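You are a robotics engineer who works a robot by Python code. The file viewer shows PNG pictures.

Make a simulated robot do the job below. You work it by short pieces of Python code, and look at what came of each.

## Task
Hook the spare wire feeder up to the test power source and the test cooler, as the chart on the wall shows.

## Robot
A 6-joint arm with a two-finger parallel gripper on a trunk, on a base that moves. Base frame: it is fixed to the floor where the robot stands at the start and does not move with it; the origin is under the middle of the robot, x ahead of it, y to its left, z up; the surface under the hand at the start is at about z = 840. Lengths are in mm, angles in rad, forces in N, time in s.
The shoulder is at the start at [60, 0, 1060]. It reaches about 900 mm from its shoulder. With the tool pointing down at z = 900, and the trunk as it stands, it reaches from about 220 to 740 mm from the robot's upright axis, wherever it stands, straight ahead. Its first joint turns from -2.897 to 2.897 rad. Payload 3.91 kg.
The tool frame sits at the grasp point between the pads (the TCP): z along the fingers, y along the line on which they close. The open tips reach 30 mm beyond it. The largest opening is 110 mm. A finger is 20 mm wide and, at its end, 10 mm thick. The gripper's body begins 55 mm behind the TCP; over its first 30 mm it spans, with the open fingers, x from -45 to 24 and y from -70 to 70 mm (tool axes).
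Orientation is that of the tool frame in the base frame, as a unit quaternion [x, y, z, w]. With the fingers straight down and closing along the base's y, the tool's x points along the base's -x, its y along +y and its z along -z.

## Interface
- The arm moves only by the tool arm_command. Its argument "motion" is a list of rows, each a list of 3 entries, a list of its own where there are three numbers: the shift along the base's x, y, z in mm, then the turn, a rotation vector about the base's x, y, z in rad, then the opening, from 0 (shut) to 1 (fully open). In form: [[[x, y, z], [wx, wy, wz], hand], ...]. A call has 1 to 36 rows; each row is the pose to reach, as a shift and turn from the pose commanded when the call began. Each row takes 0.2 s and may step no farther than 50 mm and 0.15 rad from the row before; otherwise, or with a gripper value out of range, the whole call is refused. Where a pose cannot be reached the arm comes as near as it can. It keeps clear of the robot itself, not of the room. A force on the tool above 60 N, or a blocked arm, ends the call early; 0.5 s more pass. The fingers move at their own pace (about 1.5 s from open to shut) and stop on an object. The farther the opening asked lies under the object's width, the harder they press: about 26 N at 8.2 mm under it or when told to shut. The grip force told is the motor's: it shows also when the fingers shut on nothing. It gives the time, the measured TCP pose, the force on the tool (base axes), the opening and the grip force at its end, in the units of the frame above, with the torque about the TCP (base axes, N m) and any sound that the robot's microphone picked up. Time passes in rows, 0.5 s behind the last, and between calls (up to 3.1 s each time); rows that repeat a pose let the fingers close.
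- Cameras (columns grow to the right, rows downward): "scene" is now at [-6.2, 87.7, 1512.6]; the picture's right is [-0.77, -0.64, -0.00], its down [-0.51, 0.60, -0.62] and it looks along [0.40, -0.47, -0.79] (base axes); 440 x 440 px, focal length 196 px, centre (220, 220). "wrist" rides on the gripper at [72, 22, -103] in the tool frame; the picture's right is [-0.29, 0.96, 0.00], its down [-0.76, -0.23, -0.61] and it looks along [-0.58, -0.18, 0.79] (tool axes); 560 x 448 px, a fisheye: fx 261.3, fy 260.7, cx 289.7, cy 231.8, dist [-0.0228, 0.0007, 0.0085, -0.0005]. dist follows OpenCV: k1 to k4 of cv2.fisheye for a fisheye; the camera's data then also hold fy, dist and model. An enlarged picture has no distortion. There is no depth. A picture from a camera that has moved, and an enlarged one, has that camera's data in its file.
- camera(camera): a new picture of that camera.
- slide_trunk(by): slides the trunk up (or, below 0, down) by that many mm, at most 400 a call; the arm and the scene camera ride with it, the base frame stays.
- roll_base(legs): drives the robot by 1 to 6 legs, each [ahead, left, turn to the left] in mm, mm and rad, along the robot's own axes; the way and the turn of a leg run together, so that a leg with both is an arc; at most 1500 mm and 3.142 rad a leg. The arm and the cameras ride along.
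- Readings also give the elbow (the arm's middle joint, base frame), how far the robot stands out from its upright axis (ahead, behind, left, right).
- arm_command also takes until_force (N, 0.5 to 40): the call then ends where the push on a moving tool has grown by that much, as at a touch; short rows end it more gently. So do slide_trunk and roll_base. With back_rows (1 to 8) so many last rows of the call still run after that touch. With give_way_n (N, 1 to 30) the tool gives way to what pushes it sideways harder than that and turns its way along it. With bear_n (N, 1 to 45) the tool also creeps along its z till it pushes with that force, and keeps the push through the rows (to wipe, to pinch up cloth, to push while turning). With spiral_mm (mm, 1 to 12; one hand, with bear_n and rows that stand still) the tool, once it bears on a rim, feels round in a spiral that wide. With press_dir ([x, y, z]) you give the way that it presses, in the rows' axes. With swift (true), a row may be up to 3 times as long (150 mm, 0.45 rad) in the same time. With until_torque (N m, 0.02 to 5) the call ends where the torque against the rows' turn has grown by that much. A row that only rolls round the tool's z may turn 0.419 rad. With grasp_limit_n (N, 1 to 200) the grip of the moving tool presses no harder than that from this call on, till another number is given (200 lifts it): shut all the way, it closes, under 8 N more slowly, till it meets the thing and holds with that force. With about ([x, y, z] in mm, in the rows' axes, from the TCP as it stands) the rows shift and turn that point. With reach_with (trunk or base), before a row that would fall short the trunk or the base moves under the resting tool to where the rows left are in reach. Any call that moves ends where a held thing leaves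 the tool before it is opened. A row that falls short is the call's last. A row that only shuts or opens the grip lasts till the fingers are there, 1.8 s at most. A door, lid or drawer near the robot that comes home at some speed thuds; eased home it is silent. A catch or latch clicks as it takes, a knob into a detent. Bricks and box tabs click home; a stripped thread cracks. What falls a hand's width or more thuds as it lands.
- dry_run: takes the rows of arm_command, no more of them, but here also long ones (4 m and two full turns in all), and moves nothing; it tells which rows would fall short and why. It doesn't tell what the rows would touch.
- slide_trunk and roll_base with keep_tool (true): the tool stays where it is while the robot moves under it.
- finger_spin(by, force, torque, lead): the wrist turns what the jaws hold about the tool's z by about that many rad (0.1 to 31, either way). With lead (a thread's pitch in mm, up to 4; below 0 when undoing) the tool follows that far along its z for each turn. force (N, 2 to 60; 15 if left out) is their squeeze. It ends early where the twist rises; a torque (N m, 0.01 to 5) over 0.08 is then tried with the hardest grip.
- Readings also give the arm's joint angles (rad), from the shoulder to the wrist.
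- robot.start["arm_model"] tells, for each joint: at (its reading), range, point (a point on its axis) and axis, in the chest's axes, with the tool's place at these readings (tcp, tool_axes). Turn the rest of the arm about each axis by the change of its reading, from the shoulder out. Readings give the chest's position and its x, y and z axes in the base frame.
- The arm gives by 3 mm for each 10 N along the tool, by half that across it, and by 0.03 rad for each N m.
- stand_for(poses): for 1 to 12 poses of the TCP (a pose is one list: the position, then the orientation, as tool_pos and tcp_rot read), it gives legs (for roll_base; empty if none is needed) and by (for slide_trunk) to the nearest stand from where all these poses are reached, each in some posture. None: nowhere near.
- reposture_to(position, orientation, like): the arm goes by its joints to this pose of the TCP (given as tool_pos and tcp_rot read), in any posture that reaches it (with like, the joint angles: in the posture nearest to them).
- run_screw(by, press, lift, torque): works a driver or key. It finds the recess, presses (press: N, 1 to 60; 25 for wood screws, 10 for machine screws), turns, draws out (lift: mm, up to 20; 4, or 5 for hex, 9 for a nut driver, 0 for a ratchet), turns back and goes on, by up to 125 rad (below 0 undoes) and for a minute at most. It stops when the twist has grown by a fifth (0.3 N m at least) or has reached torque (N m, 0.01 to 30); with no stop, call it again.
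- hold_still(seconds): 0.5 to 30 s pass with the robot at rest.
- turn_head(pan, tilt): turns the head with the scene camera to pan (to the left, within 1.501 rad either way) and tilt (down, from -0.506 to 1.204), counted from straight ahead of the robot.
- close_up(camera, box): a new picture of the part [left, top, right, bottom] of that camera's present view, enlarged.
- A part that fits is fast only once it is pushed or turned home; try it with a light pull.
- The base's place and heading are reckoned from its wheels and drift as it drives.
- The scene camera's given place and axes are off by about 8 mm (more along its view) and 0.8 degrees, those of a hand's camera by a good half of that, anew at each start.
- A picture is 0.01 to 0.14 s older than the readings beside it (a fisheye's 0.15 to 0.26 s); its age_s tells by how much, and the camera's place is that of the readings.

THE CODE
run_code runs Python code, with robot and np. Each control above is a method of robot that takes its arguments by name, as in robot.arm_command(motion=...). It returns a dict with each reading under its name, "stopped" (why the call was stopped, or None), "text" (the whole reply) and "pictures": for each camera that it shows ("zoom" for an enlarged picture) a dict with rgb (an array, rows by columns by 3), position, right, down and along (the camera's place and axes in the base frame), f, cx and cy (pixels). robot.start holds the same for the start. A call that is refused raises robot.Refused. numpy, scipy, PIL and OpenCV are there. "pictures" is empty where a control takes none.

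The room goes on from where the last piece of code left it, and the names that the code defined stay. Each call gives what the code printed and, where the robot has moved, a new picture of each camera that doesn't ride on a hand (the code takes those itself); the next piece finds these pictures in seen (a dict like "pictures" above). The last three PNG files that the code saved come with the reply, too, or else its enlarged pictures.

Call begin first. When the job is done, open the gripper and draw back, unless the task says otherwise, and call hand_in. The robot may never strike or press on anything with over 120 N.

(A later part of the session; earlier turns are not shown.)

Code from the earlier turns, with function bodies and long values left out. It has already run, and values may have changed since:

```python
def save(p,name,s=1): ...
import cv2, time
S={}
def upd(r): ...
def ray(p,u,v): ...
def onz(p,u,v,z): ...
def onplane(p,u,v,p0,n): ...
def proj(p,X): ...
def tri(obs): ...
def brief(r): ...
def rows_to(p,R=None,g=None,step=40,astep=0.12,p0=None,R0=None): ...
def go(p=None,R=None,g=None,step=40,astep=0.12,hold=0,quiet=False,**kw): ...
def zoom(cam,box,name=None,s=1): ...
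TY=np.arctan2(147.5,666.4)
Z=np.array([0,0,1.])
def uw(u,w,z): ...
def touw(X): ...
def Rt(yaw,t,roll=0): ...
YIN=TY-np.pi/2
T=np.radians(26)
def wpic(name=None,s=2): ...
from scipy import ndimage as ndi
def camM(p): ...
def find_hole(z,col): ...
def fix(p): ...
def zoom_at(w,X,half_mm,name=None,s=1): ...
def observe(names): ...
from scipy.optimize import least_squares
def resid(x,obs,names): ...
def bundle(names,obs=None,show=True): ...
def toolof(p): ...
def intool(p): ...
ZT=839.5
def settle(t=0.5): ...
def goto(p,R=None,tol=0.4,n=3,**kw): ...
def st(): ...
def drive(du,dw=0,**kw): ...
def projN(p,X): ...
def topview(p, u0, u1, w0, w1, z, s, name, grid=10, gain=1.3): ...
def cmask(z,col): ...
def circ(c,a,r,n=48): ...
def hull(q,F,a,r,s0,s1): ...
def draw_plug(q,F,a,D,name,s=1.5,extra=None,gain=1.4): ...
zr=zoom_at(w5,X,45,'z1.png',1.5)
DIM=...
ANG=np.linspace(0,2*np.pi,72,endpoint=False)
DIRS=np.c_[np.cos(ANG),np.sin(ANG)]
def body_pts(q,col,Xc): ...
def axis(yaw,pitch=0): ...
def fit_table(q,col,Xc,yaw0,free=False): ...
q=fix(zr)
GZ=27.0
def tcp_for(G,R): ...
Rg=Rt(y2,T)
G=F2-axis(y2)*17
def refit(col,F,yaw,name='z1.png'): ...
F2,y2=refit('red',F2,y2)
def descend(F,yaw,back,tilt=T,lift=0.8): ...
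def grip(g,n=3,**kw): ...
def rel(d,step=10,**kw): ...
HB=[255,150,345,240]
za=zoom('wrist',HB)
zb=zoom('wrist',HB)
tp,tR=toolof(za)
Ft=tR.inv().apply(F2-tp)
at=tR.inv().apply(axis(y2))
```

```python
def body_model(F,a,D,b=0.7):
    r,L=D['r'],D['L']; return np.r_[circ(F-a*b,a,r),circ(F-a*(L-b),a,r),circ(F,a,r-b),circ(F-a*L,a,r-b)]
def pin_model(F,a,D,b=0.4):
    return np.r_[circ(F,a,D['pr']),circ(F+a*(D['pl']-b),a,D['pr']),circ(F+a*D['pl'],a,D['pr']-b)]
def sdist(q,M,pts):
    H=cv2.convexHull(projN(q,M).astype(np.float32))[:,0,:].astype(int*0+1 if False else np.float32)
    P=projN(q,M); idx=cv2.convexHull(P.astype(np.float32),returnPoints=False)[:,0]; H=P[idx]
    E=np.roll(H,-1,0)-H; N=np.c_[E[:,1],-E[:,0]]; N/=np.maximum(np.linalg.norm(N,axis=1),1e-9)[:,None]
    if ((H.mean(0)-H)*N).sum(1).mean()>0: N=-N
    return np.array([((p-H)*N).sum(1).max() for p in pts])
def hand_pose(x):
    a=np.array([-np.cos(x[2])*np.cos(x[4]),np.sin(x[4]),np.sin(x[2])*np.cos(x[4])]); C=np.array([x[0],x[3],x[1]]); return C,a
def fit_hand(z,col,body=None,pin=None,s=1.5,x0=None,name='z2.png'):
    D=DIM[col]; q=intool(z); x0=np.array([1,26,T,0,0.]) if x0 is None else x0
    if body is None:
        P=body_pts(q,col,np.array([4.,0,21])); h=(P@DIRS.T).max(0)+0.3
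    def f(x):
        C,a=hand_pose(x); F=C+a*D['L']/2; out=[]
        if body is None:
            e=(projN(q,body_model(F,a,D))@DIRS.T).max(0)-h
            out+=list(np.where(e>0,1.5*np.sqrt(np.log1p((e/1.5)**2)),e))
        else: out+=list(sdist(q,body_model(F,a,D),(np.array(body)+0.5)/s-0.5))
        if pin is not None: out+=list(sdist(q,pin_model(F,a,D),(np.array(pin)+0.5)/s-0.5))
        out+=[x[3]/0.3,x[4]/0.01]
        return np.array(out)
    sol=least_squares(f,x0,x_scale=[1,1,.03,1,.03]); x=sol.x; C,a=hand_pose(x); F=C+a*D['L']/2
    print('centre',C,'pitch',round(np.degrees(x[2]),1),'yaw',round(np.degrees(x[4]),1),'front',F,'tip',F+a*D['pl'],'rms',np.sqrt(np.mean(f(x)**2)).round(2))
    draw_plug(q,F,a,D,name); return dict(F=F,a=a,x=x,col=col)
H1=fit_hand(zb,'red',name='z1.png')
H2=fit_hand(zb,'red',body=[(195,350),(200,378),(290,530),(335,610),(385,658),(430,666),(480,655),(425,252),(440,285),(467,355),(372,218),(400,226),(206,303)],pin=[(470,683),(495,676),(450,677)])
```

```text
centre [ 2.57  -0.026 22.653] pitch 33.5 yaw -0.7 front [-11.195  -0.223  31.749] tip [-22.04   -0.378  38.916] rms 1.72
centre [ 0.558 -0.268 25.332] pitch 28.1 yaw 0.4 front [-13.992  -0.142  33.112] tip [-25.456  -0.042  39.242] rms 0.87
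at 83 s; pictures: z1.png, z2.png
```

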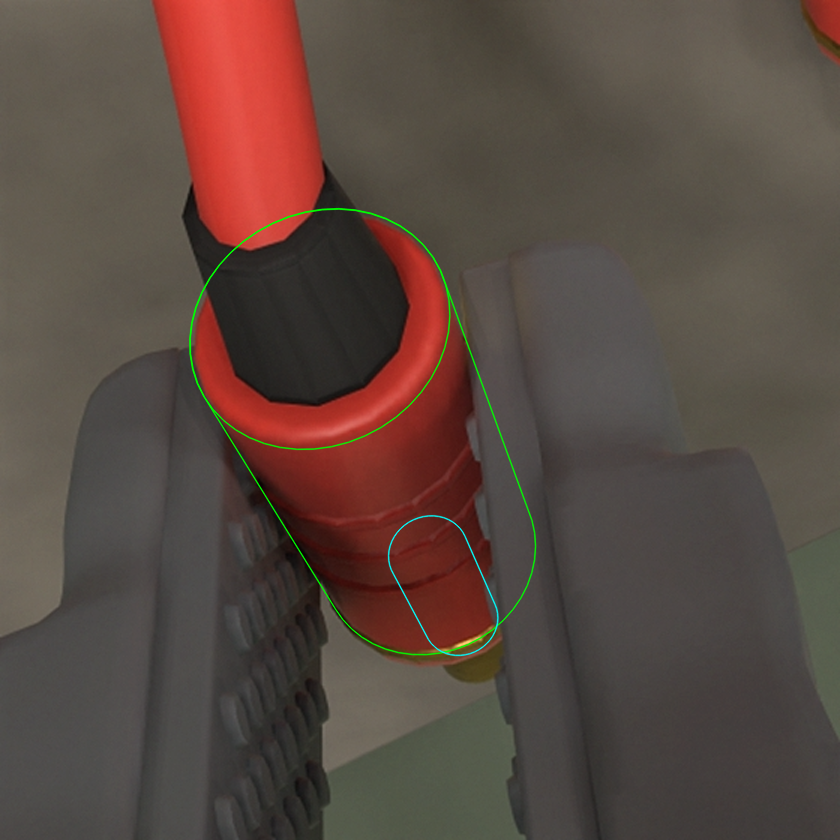

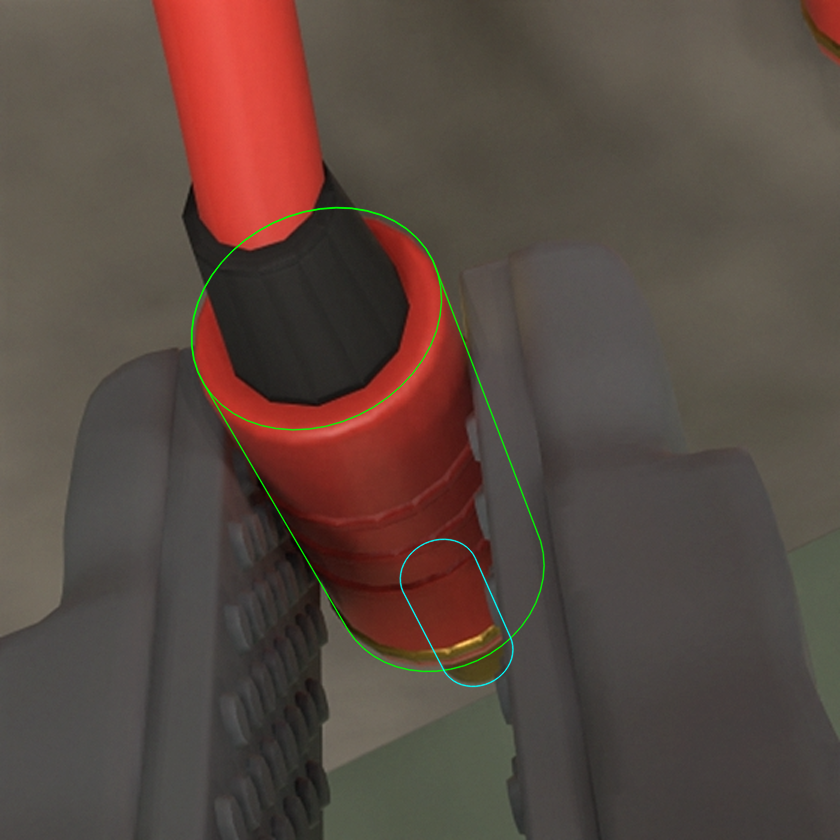

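```python
def spic(name='s.png',box=(30,120,330,320),s=2):
    z=zoom('scene',box); save(z,name,s); return z
HR=H2
go(uw(540,-490,1000),Rt(TY-0.5,T),step=20,quiet=True)
go(uw(440,-450,1110),Rt(TY-0.8,T),step=20,quiet=True); st()
spic(); w=wpic('w.png')
```

```text
uwz [ 439.8 -446.9 1108.3] F(uwz) [-0.6 -0.2  0.5] gap 13.2 gf 25.5 j [ 0.86  0.31  0.    1.15  0.13  1.25 -0.3 ] t 86.2
at 87 s; pictures: scene, s.png, w.png
```

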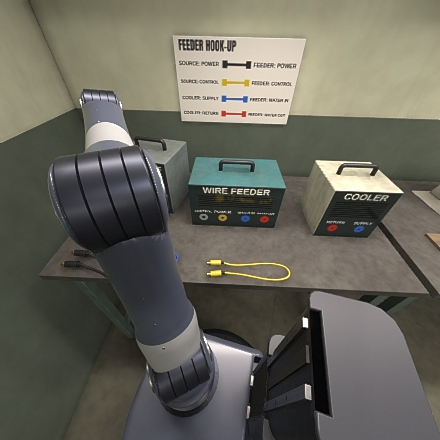

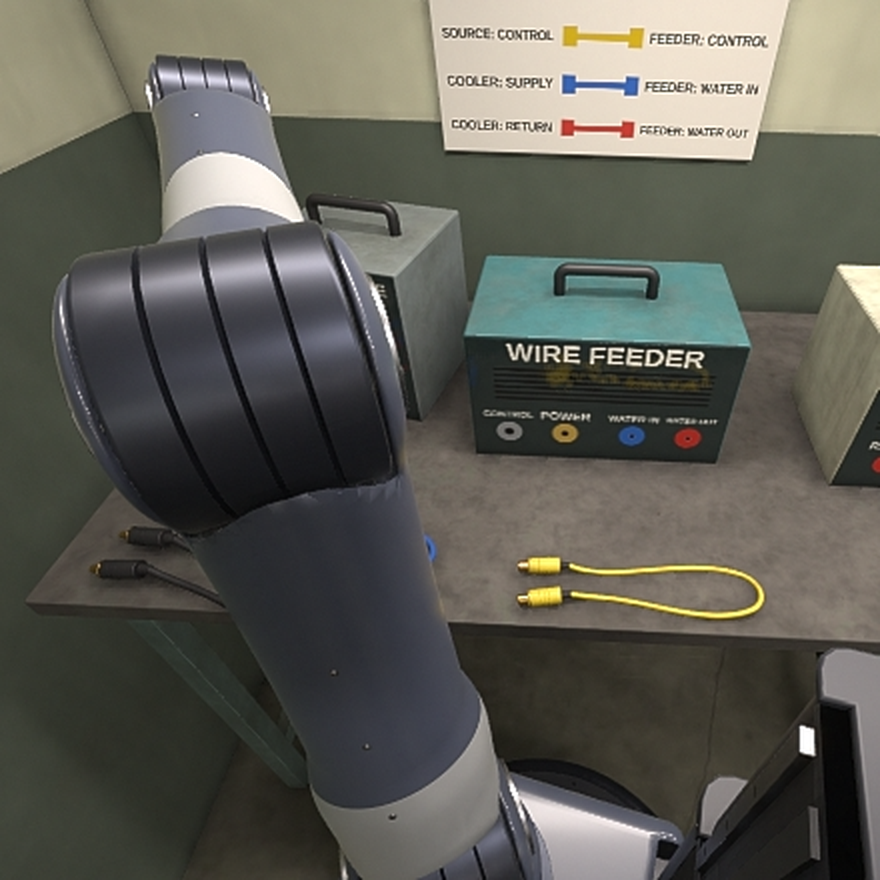

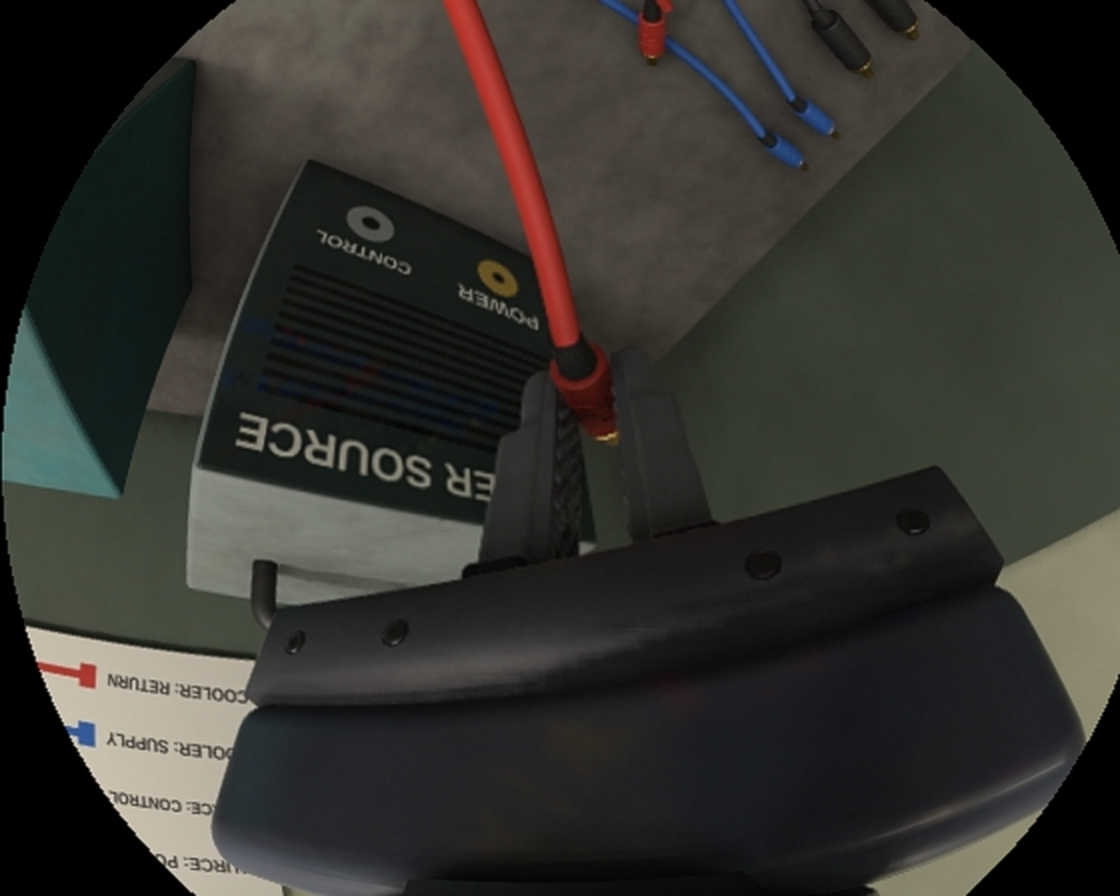

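```python
r=upd(robot.slide_trunk(by=100)); r=upd(robot.slide_trunk(by=100)); settle(1); st()
go(uw(380,-450,1310),Rt(TY-0.8,T),step=15,quiet=True); settle(1); st()
spic(); w=wpic('w.png')
```

```text
uwz [ 440.3 -447.7 1308.8] F(uwz) [-1.2 -0.4 -1.4] gap 13.2 gf 26.3 j [ 0.86  0.31  0.    1.15  0.13  1.25 -0.3 ] t 94.3
uwz [ 382.2 -449.1 1311.9] F(uwz) [ 0.1 -0.7 -1.1] gap 13.2 gf 25.9 j [ 1.    0.24  0.    1.22  0.19  1.26 -0.44] t 97.2
at 98 s; pictures: scene, s.png, w.png
```

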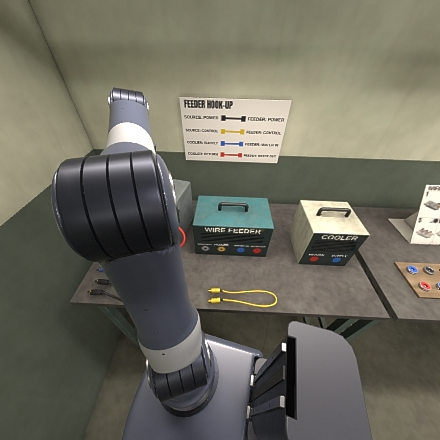

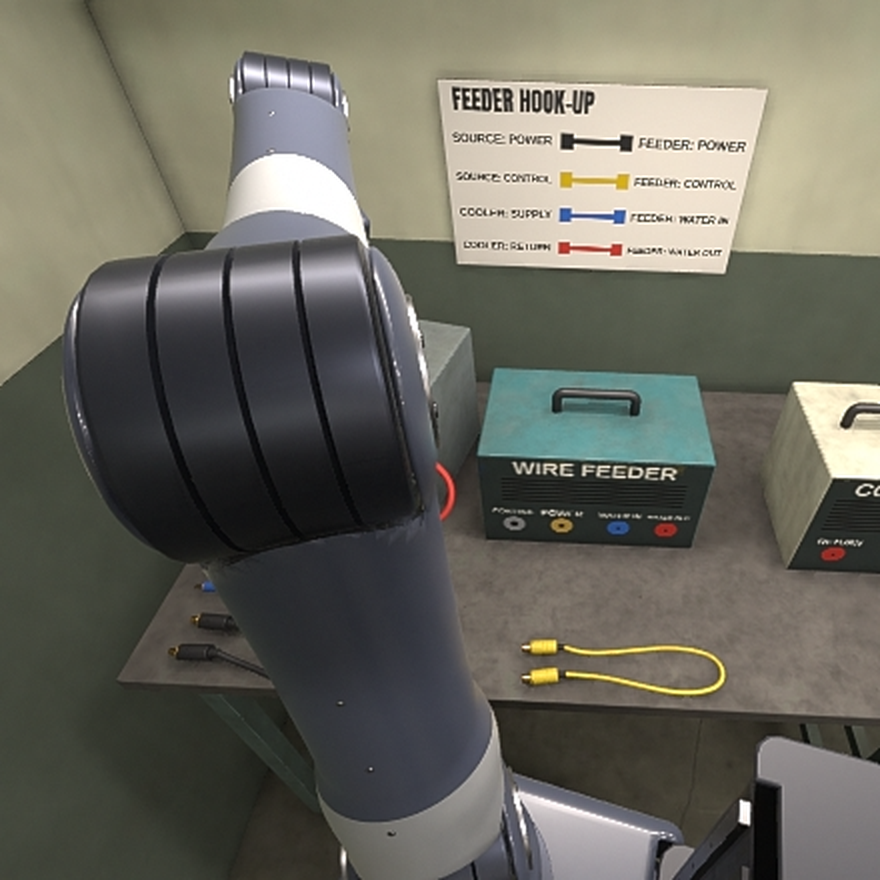

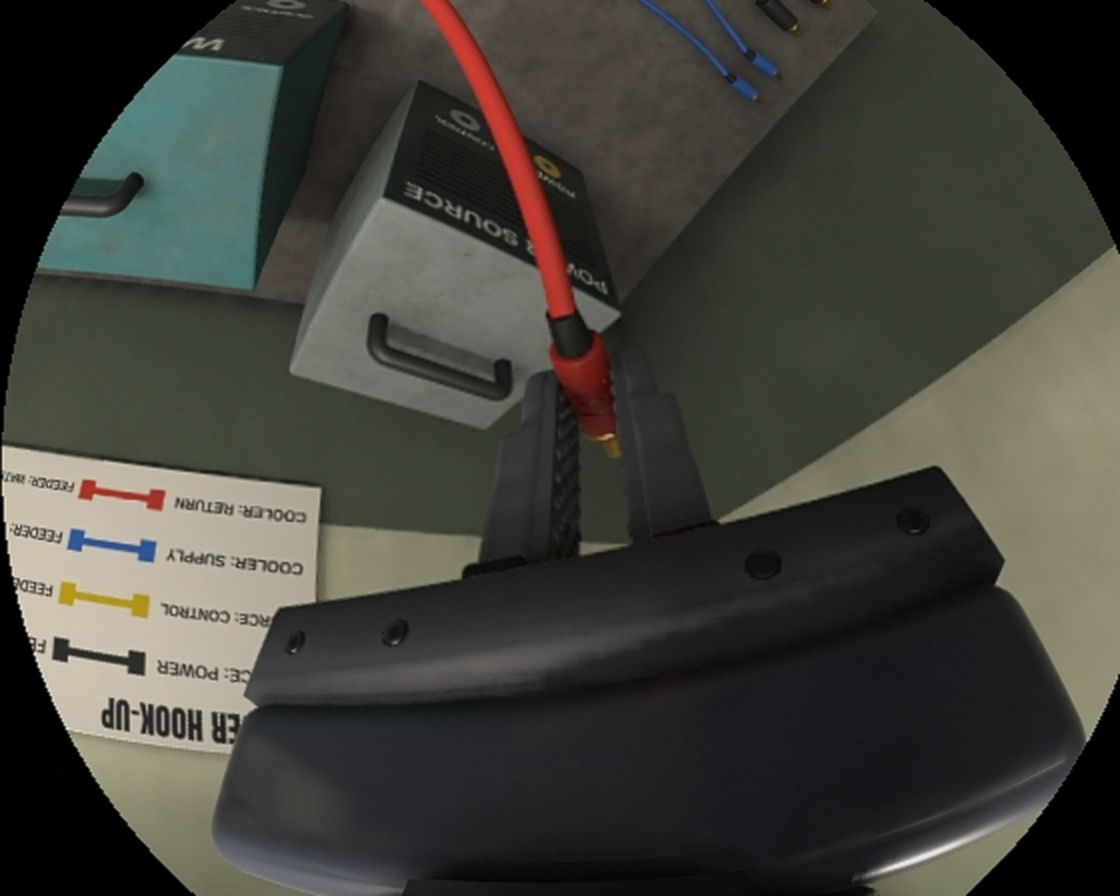

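```python
go(uw(200,-430,1310),Rt(TY-0.8,T),step=15,quiet=True)
go(uw(-60,-430,1310),Rt(TY-0.8,T),step=15,quiet=True); settle(1); st()
spic(box=(130,100,370,340)); w=wpic('w.png')
```

```text
uwz [ -60.1 -429.  1312.2] F(uwz) [0.3 0.4 0.1] gap 13.2 gf 26.0 j [ 2.06  0.44  0.    0.97  0.45  1.68 -1.42] t 107.7
at 108 s; pictures: scene, s.png, w.png
```

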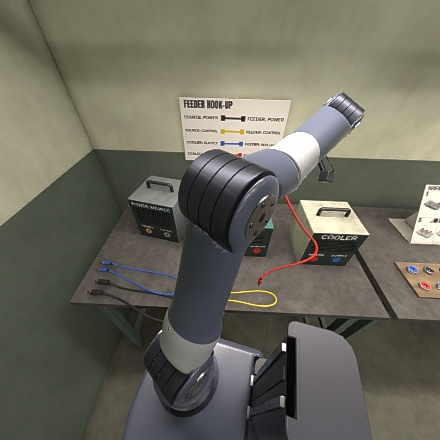

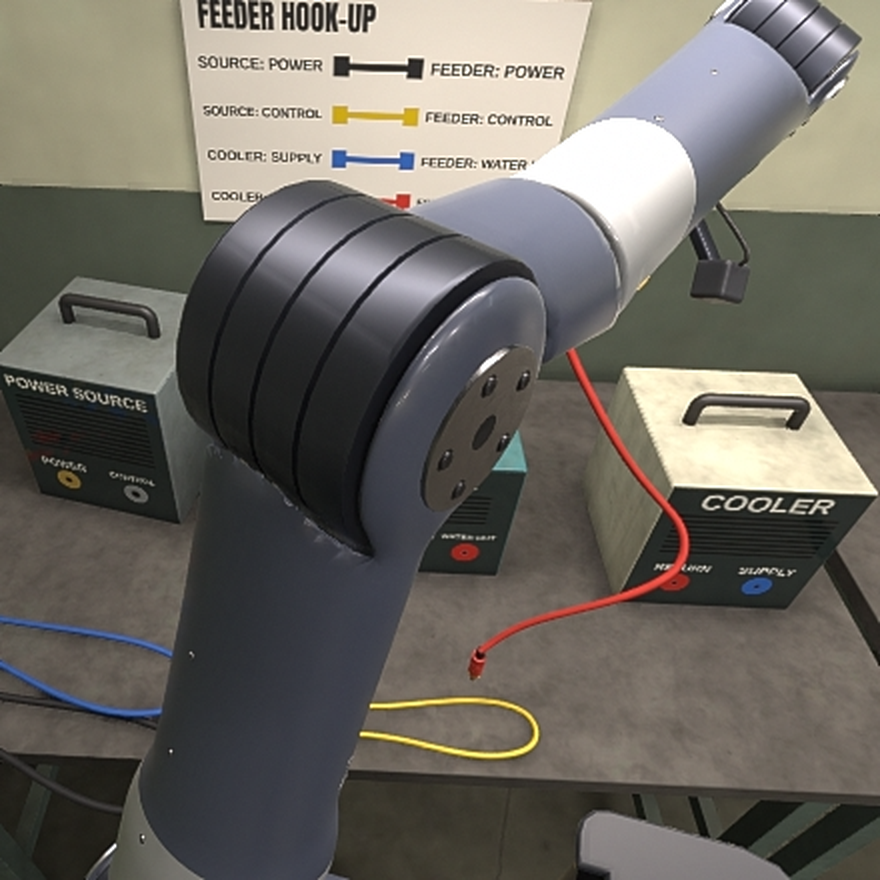

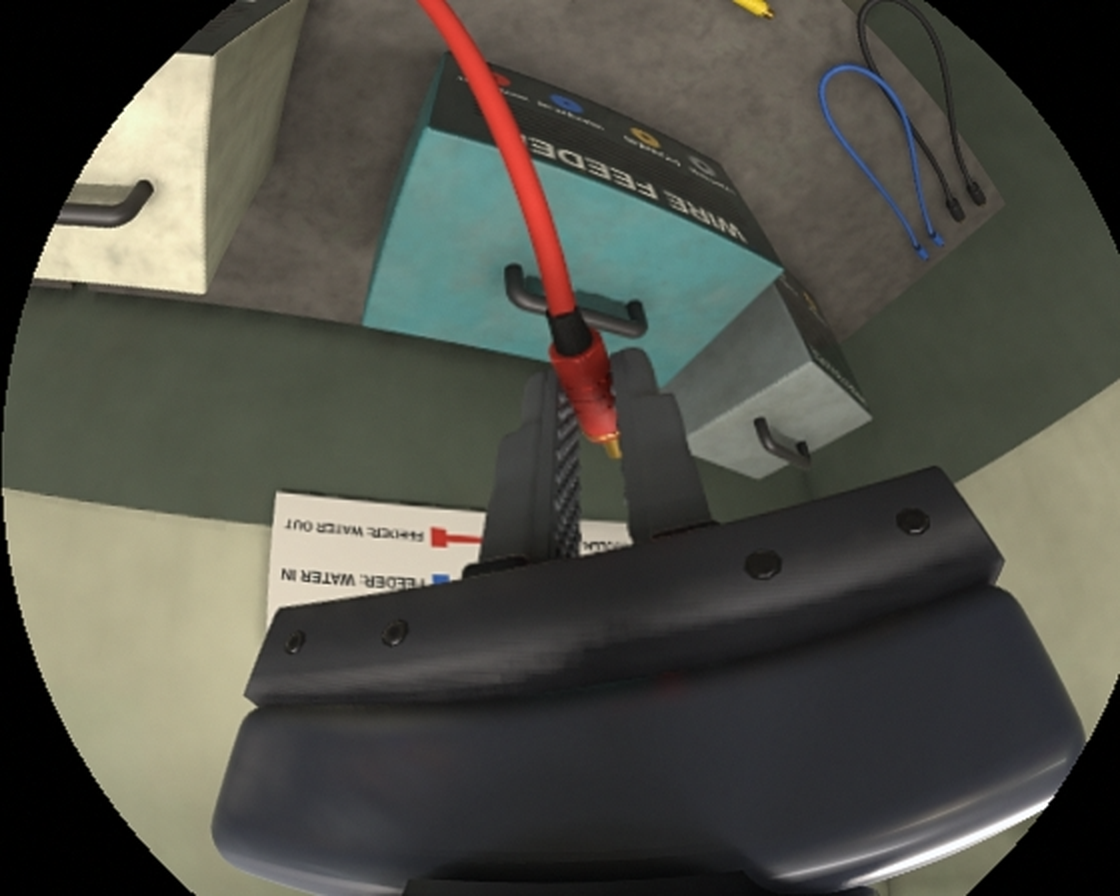

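```python
za=zoom('scene',[230,220,330,320]); pa=S['p'].copy(); save(za,'z1.png',1.5)
go(uw(-130,-430,1310),Rt(TY-0.8,T),step=10,quiet=True); settle(1.5); st()
zb2=zoom('scene',[245,220,345,320]); pb=S['p'].copy(); save(zb2,'z2.png',1.5)
zh=zoom('wrist',HB,'z3.png',1.5)
```

```text
uwz [-130.4 -429.8 1308.4] F(uwz) [-0.2 -0.7 -0.3] gap 13.2 gf 25.6 j [ 2.16  0.59  0.    0.76  0.46  1.77 -1.49] t 111.0
at 111 s; pictures: scene, z1.png, z2.png, z3.png
```

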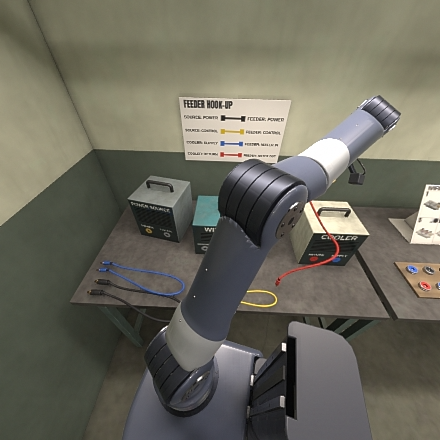

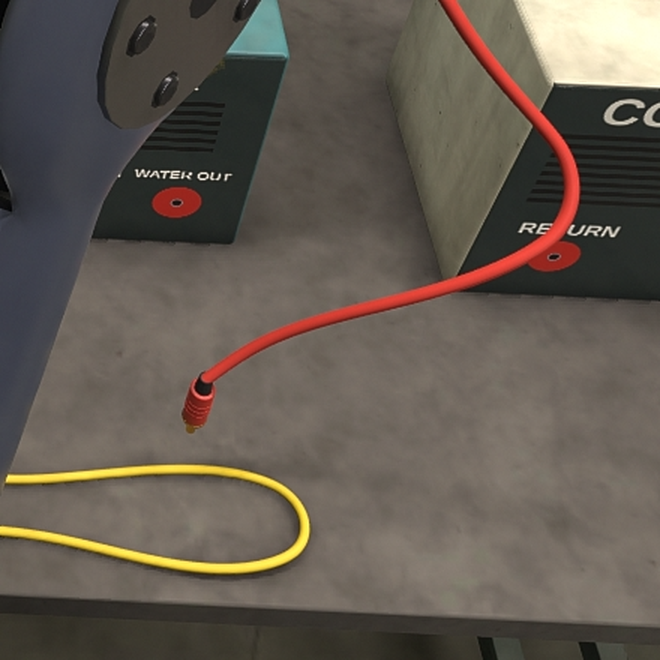

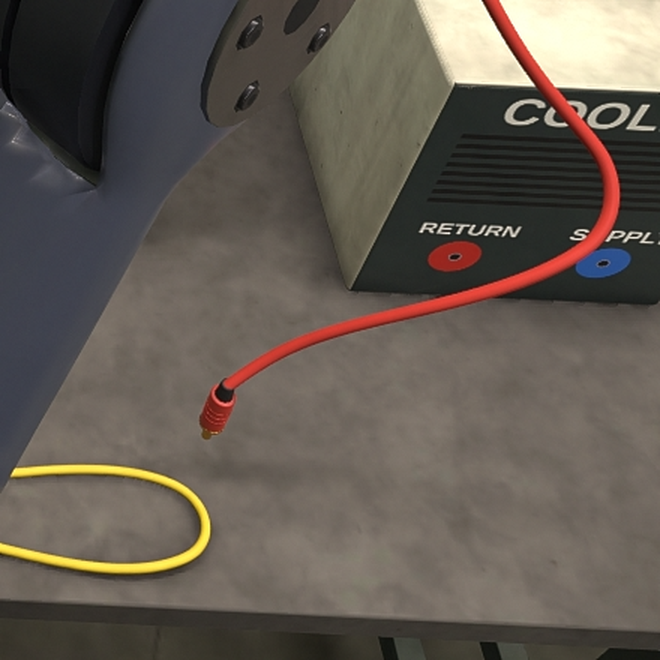

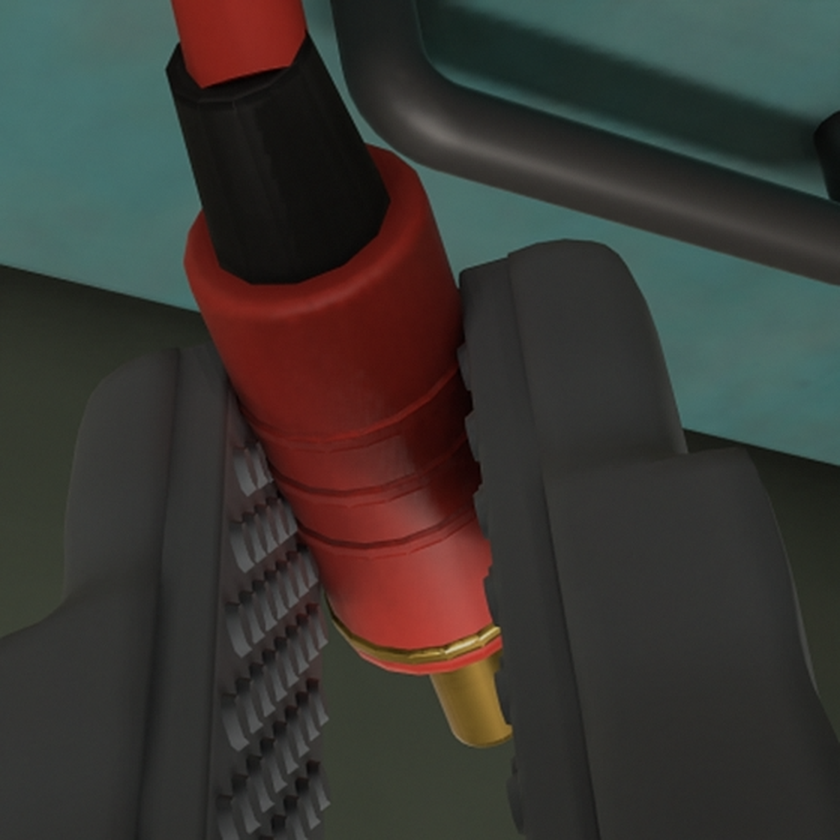

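```python
zb3=dict(zb2); zb3['position']=np.array(zb2['position'])-(pb-pa)
for n,(a,b) in dict(tip=((190,431),(206,437)),boot=((207,378),(228,384)),bend=((572,188),(612,192))).items():
    X,e=tri([(za,a[0]/1.5,a[1]/1.5),(zb3,b[0]/1.5,b[1]/1.5)]); print(n,touw(X+pb-pa),e)
H3=fit_hand(zh,'red',body=[(185,262),(192,228),(215,345),(280,497),(335,622),(380,667),(425,674),(480,660),(400,157),(420,180),(455,270),(375,146)],pin=[(485,748),(460,739),(505,741),(440,700)])
```

```text
tip [-103.242 -336.037  865.677] [0.5, 0.5]
boot [-106.421 -340.714  918.763] [0.58, 0.58]
bend [-266.563 -359.046 1082.582] [1.35, 1.35]
centre [ 2.768  0.058 25.932] pitch 10.6 yaw 0.6 front [-13.452   0.222  28.956] tip [-26.231   0.35   31.338] rms 0.86
at 111 s; pictures: z2.png
```

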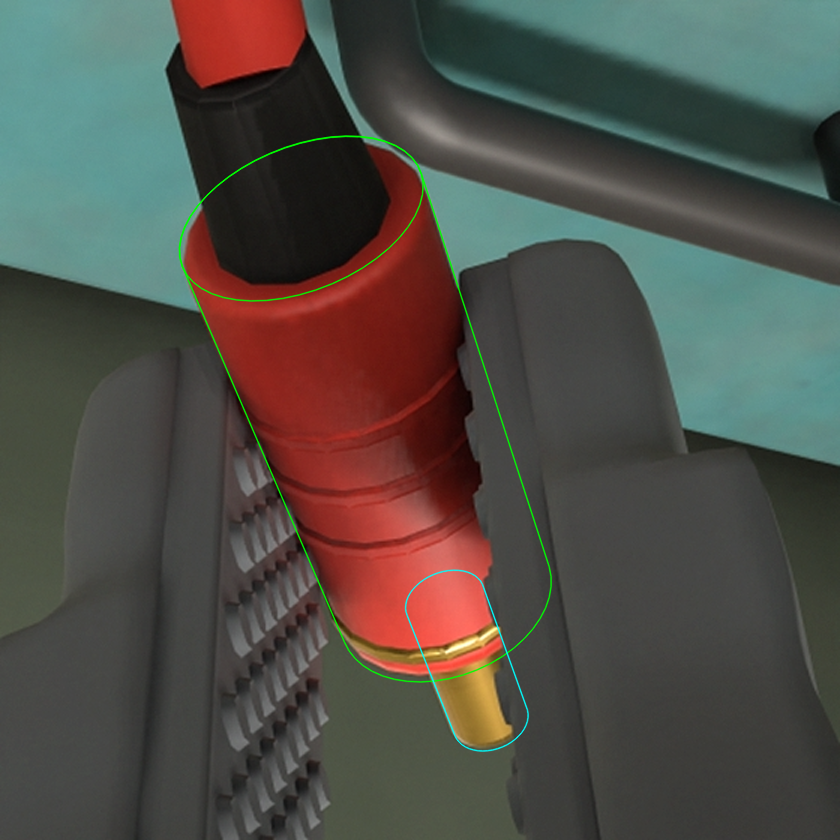

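```python
drive(-120,keep_tool=True); st()
go(uw(-85,-485,1310),Rt(TY-0.8,T),step=10,quiet=True); settle(1.5)
r=upd(robot.slide_trunk(by=-30)); st()
go(uw(-130,-470,1255),Rt(TY-0.8,T),step=10,quiet=True); st()
spic('z1.png',box=(190,190,370,340))
r=upd(robot.slide_trunk(by=-60))
go(uw(-190,-440,1150),Rt(TY-0.95,T),step=10,quiet=True); st()
spic('z2.png',box=(190,190,370,340))
```

```text
None [4.2, -4.2, 0.003]
uwz [-128.2 -432.3 1308.8] F(uwz) [-0.4 -0.4 -1.5] gap 13.2 gf 25.7 j [ 1.97  0.35  0.    1.1   0.44  1.6  -1.36] t 113.8
uwz [ -82.9 -485.1 1280.9] F(uwz) [ 0.6  0.3 -0.5] gap 13.2 gf 25.8 j [ 1.83  0.42  0.    1.    0.43  1.57 -1.22] t 118.2
uwz [-130.  -470.2 1253.7] F(uwz) [-0.4 -0.1 -1. ] gap 13.2 gf 26.2 j [ 1.93  0.44  0.    1.05  0.44  1.54 -1.33] t 119.9
uwz [-191.1 -440.5 1147.4] F(uwz) [-0.8  0.2 -1.1] gap 13.2 gf 25.2 j [ 2.07  0.45  0.    1.17  0.45  1.42 -1.38] t 123.6
at 124 s; pictures: scene, z1.png, z2.png
```

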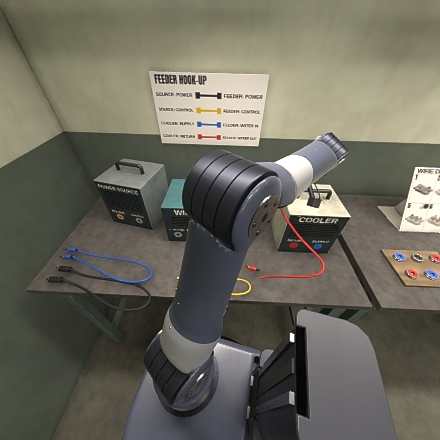

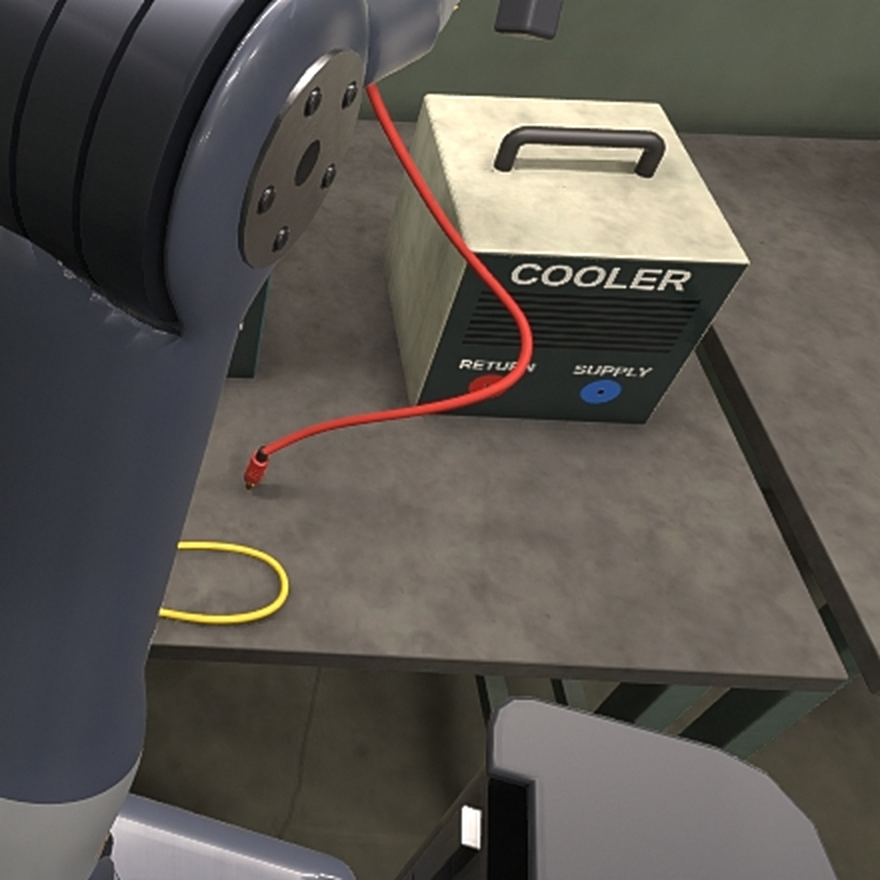

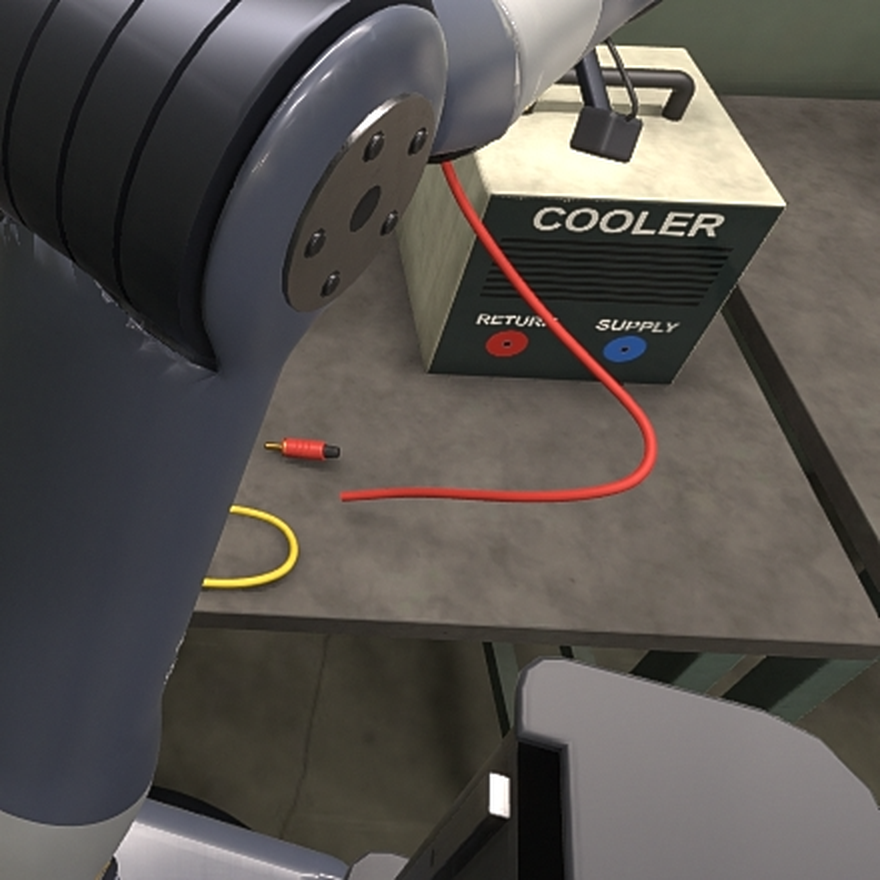

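```python
spic('z1.png',box=(235,245,295,305))
r=settle(2); print(r['text'])
spic('z2.png',box=(235,245,295,305))
w=wpic('w.png')
```

```text
clock: 129.0
tool_pos: [-91.2, -471.7, 1147.8]
tcp_rot: [0.348, 0.909, -0.081, 0.212]
contact_force: [0.3, 0.4, -0.9]
mean force: [-0.15, 0.44, -0.56]
torque: [-0.04, -0.03, -0.02]
finger_gap: 13.2
grasp_force: 25.9
joint angles: [2.068, 0.452, 0.0, 1.171, 0.45, 1.421, -1.381]
elbow: [2.1, -116.8, 1381.1]
trunk travel left (down, up): [-480.0, 110.0]
robot x, y, heading: [4.4, -4.2, 0.003]
stands out: [296.0, 296.0, 296.0, 511.0]
chest position: [3.6, -2.8, 1040.3]
chest axes: [[1.0, 0.0019, 0.0008], [-0.0019, 1.0, 0.0005], [-0.0008, -0.0005, 1.0]]
head pan, tilt: [-1.299, 0.75]
at 129 s; pictures: scene, z1.png, z2.png, w.png
```

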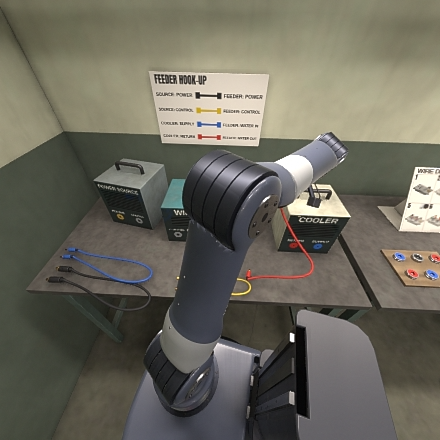

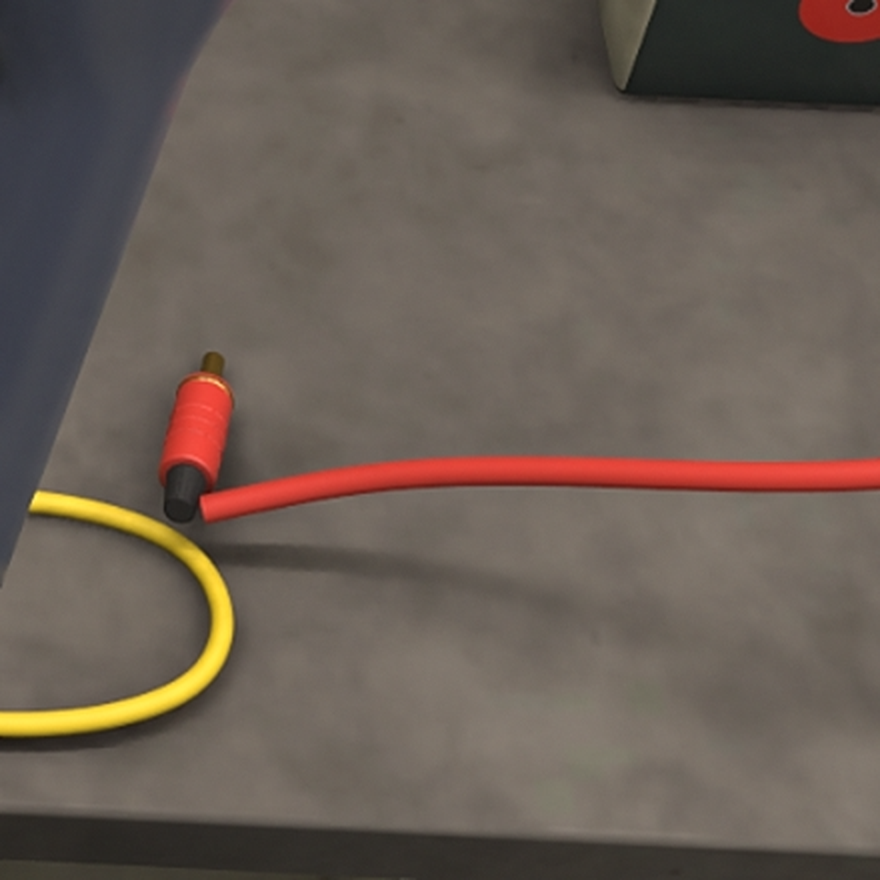

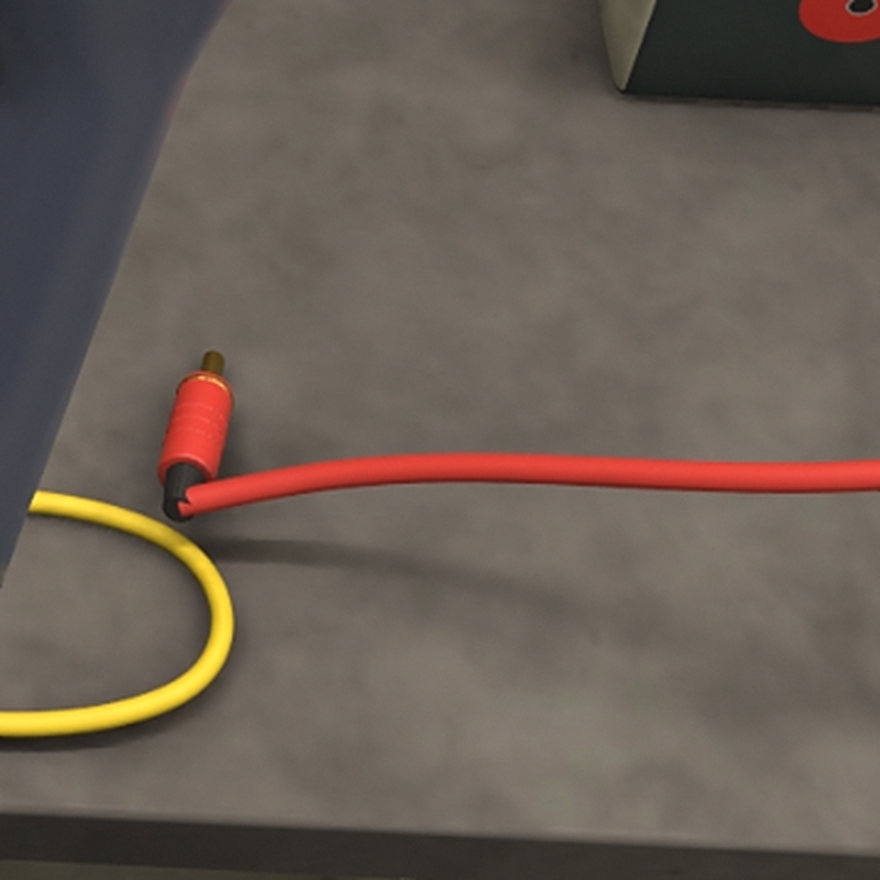

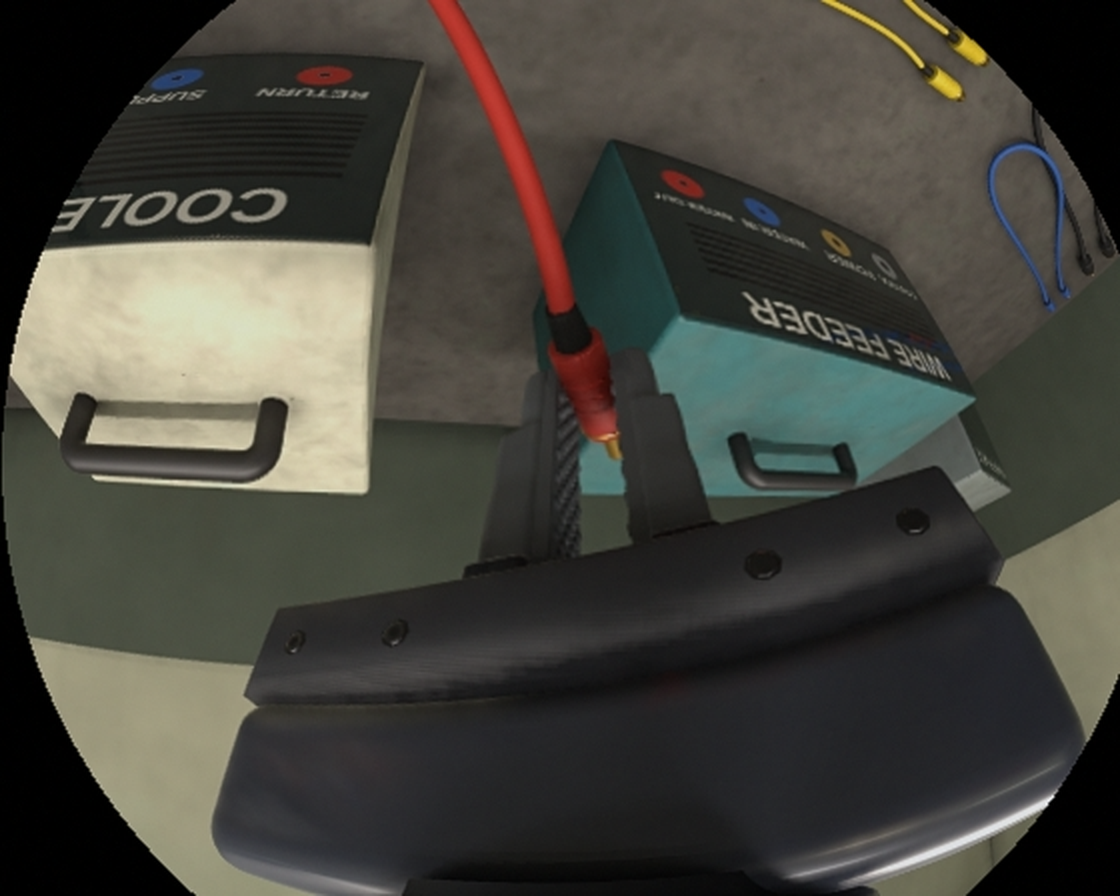

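```python
go(uw(-225,-400,1100),Rt(TY-1.0,T),step=6,quiet=True); settle(1)
r=upd(robot.slide_trunk(by=-50)); settle(1)
go(uw(-255,-380,1030),Rt(TY-1.05,T),step=6,quiet=True)
r=upd(robot.slide_trunk(by=-50)); settle(1)
go(uw(-280,-375,920),Rt(TY-1.15,T),step=6,quiet=True); settle(2); st()
spic('z1.png',box=(190,170,390,350)); zh=zoom('wrist',HB,'z3.png',1.5); w=wpic('w.png')
```

```text
uwz [-280.8 -372.   919.2] F(uwz) [ 0.7 -0.8 -0.2] gap 13.2 gf 26.5 j [ 2.3   0.57  0.    1.4   0.5   1.12 -1.57] t 143.7
at 144 s; pictures: scene, z1.png, z3.png, w.png
```

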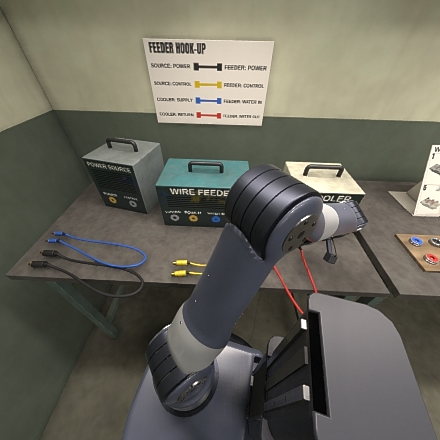

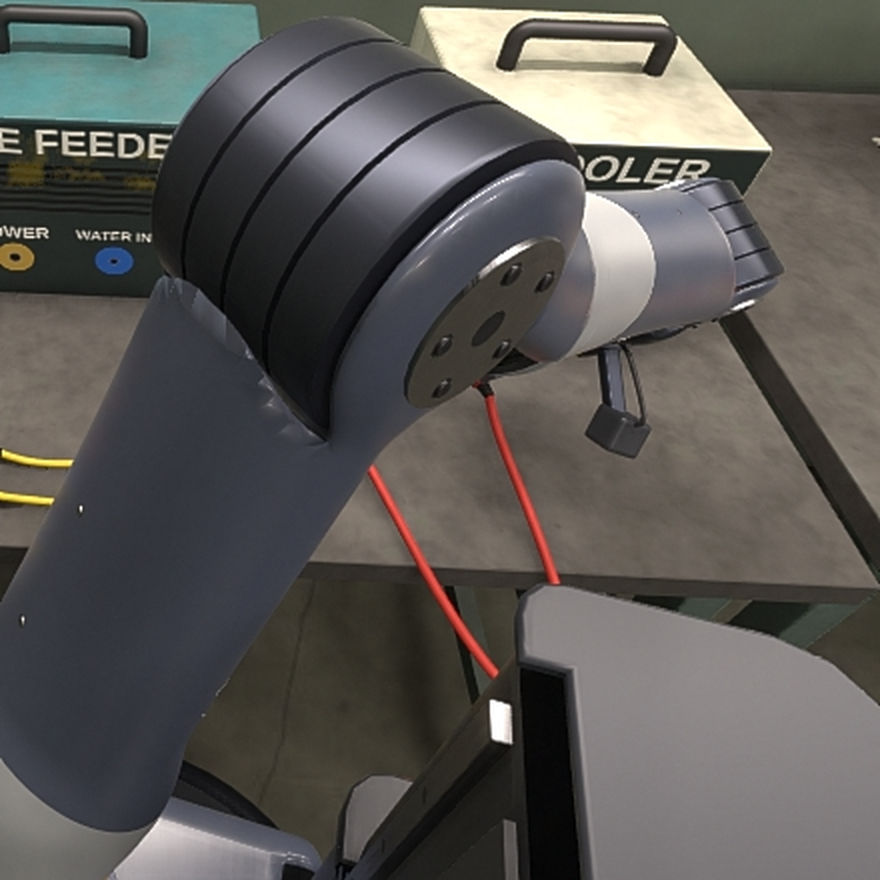

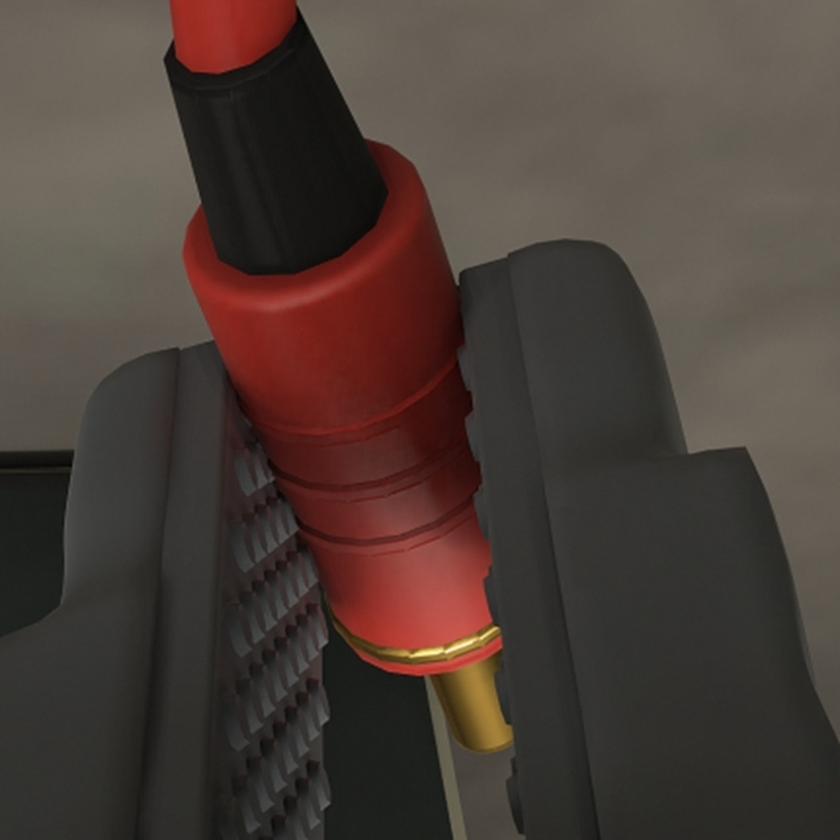

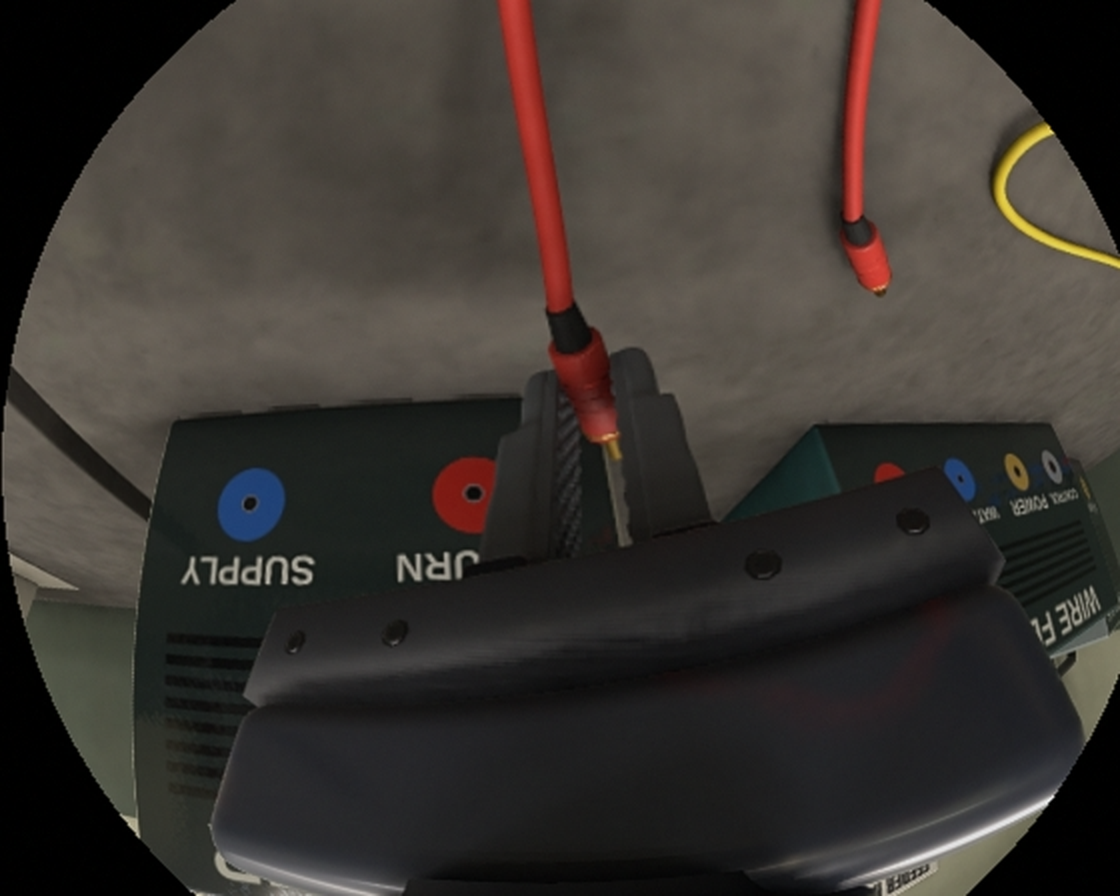

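```python
R1=Rt(YIN,T)
go(uw(-305,-395,895),R1,step=6,astep=0.04,quiet=True); settle(1); st()
r=rel([0,0,-32],step=1.5,until_force=9); st()
r=settle(); print(r['mean force'])
zh=zoom('wrist',HB,'z1.png',1.5)
```

```text
uwz [-304.8 -396.5  895.3] F(uwz) [ 0.7  0.  -0.1] gap 13.2 gf 26.4 j [ 2.25  0.6   0.    1.43  0.46  0.87 -1.15] t 147.4
stopped in row 20: the force on the tool changed by as much as was asked; the commanded pose now lies on the row's line, as far along as the tool got
uwz [-303.7 -396.4  872.1] F(uwz) [-0.3  0.3  3. ] gap 13.2 gf 26.0 j [ 2.25  0.64  0.    1.45  0.48  0.82 -1.19] t 151.9
[-0.29, 0.13, 1.91]
at 152 s; pictures: scene, z1.png
```

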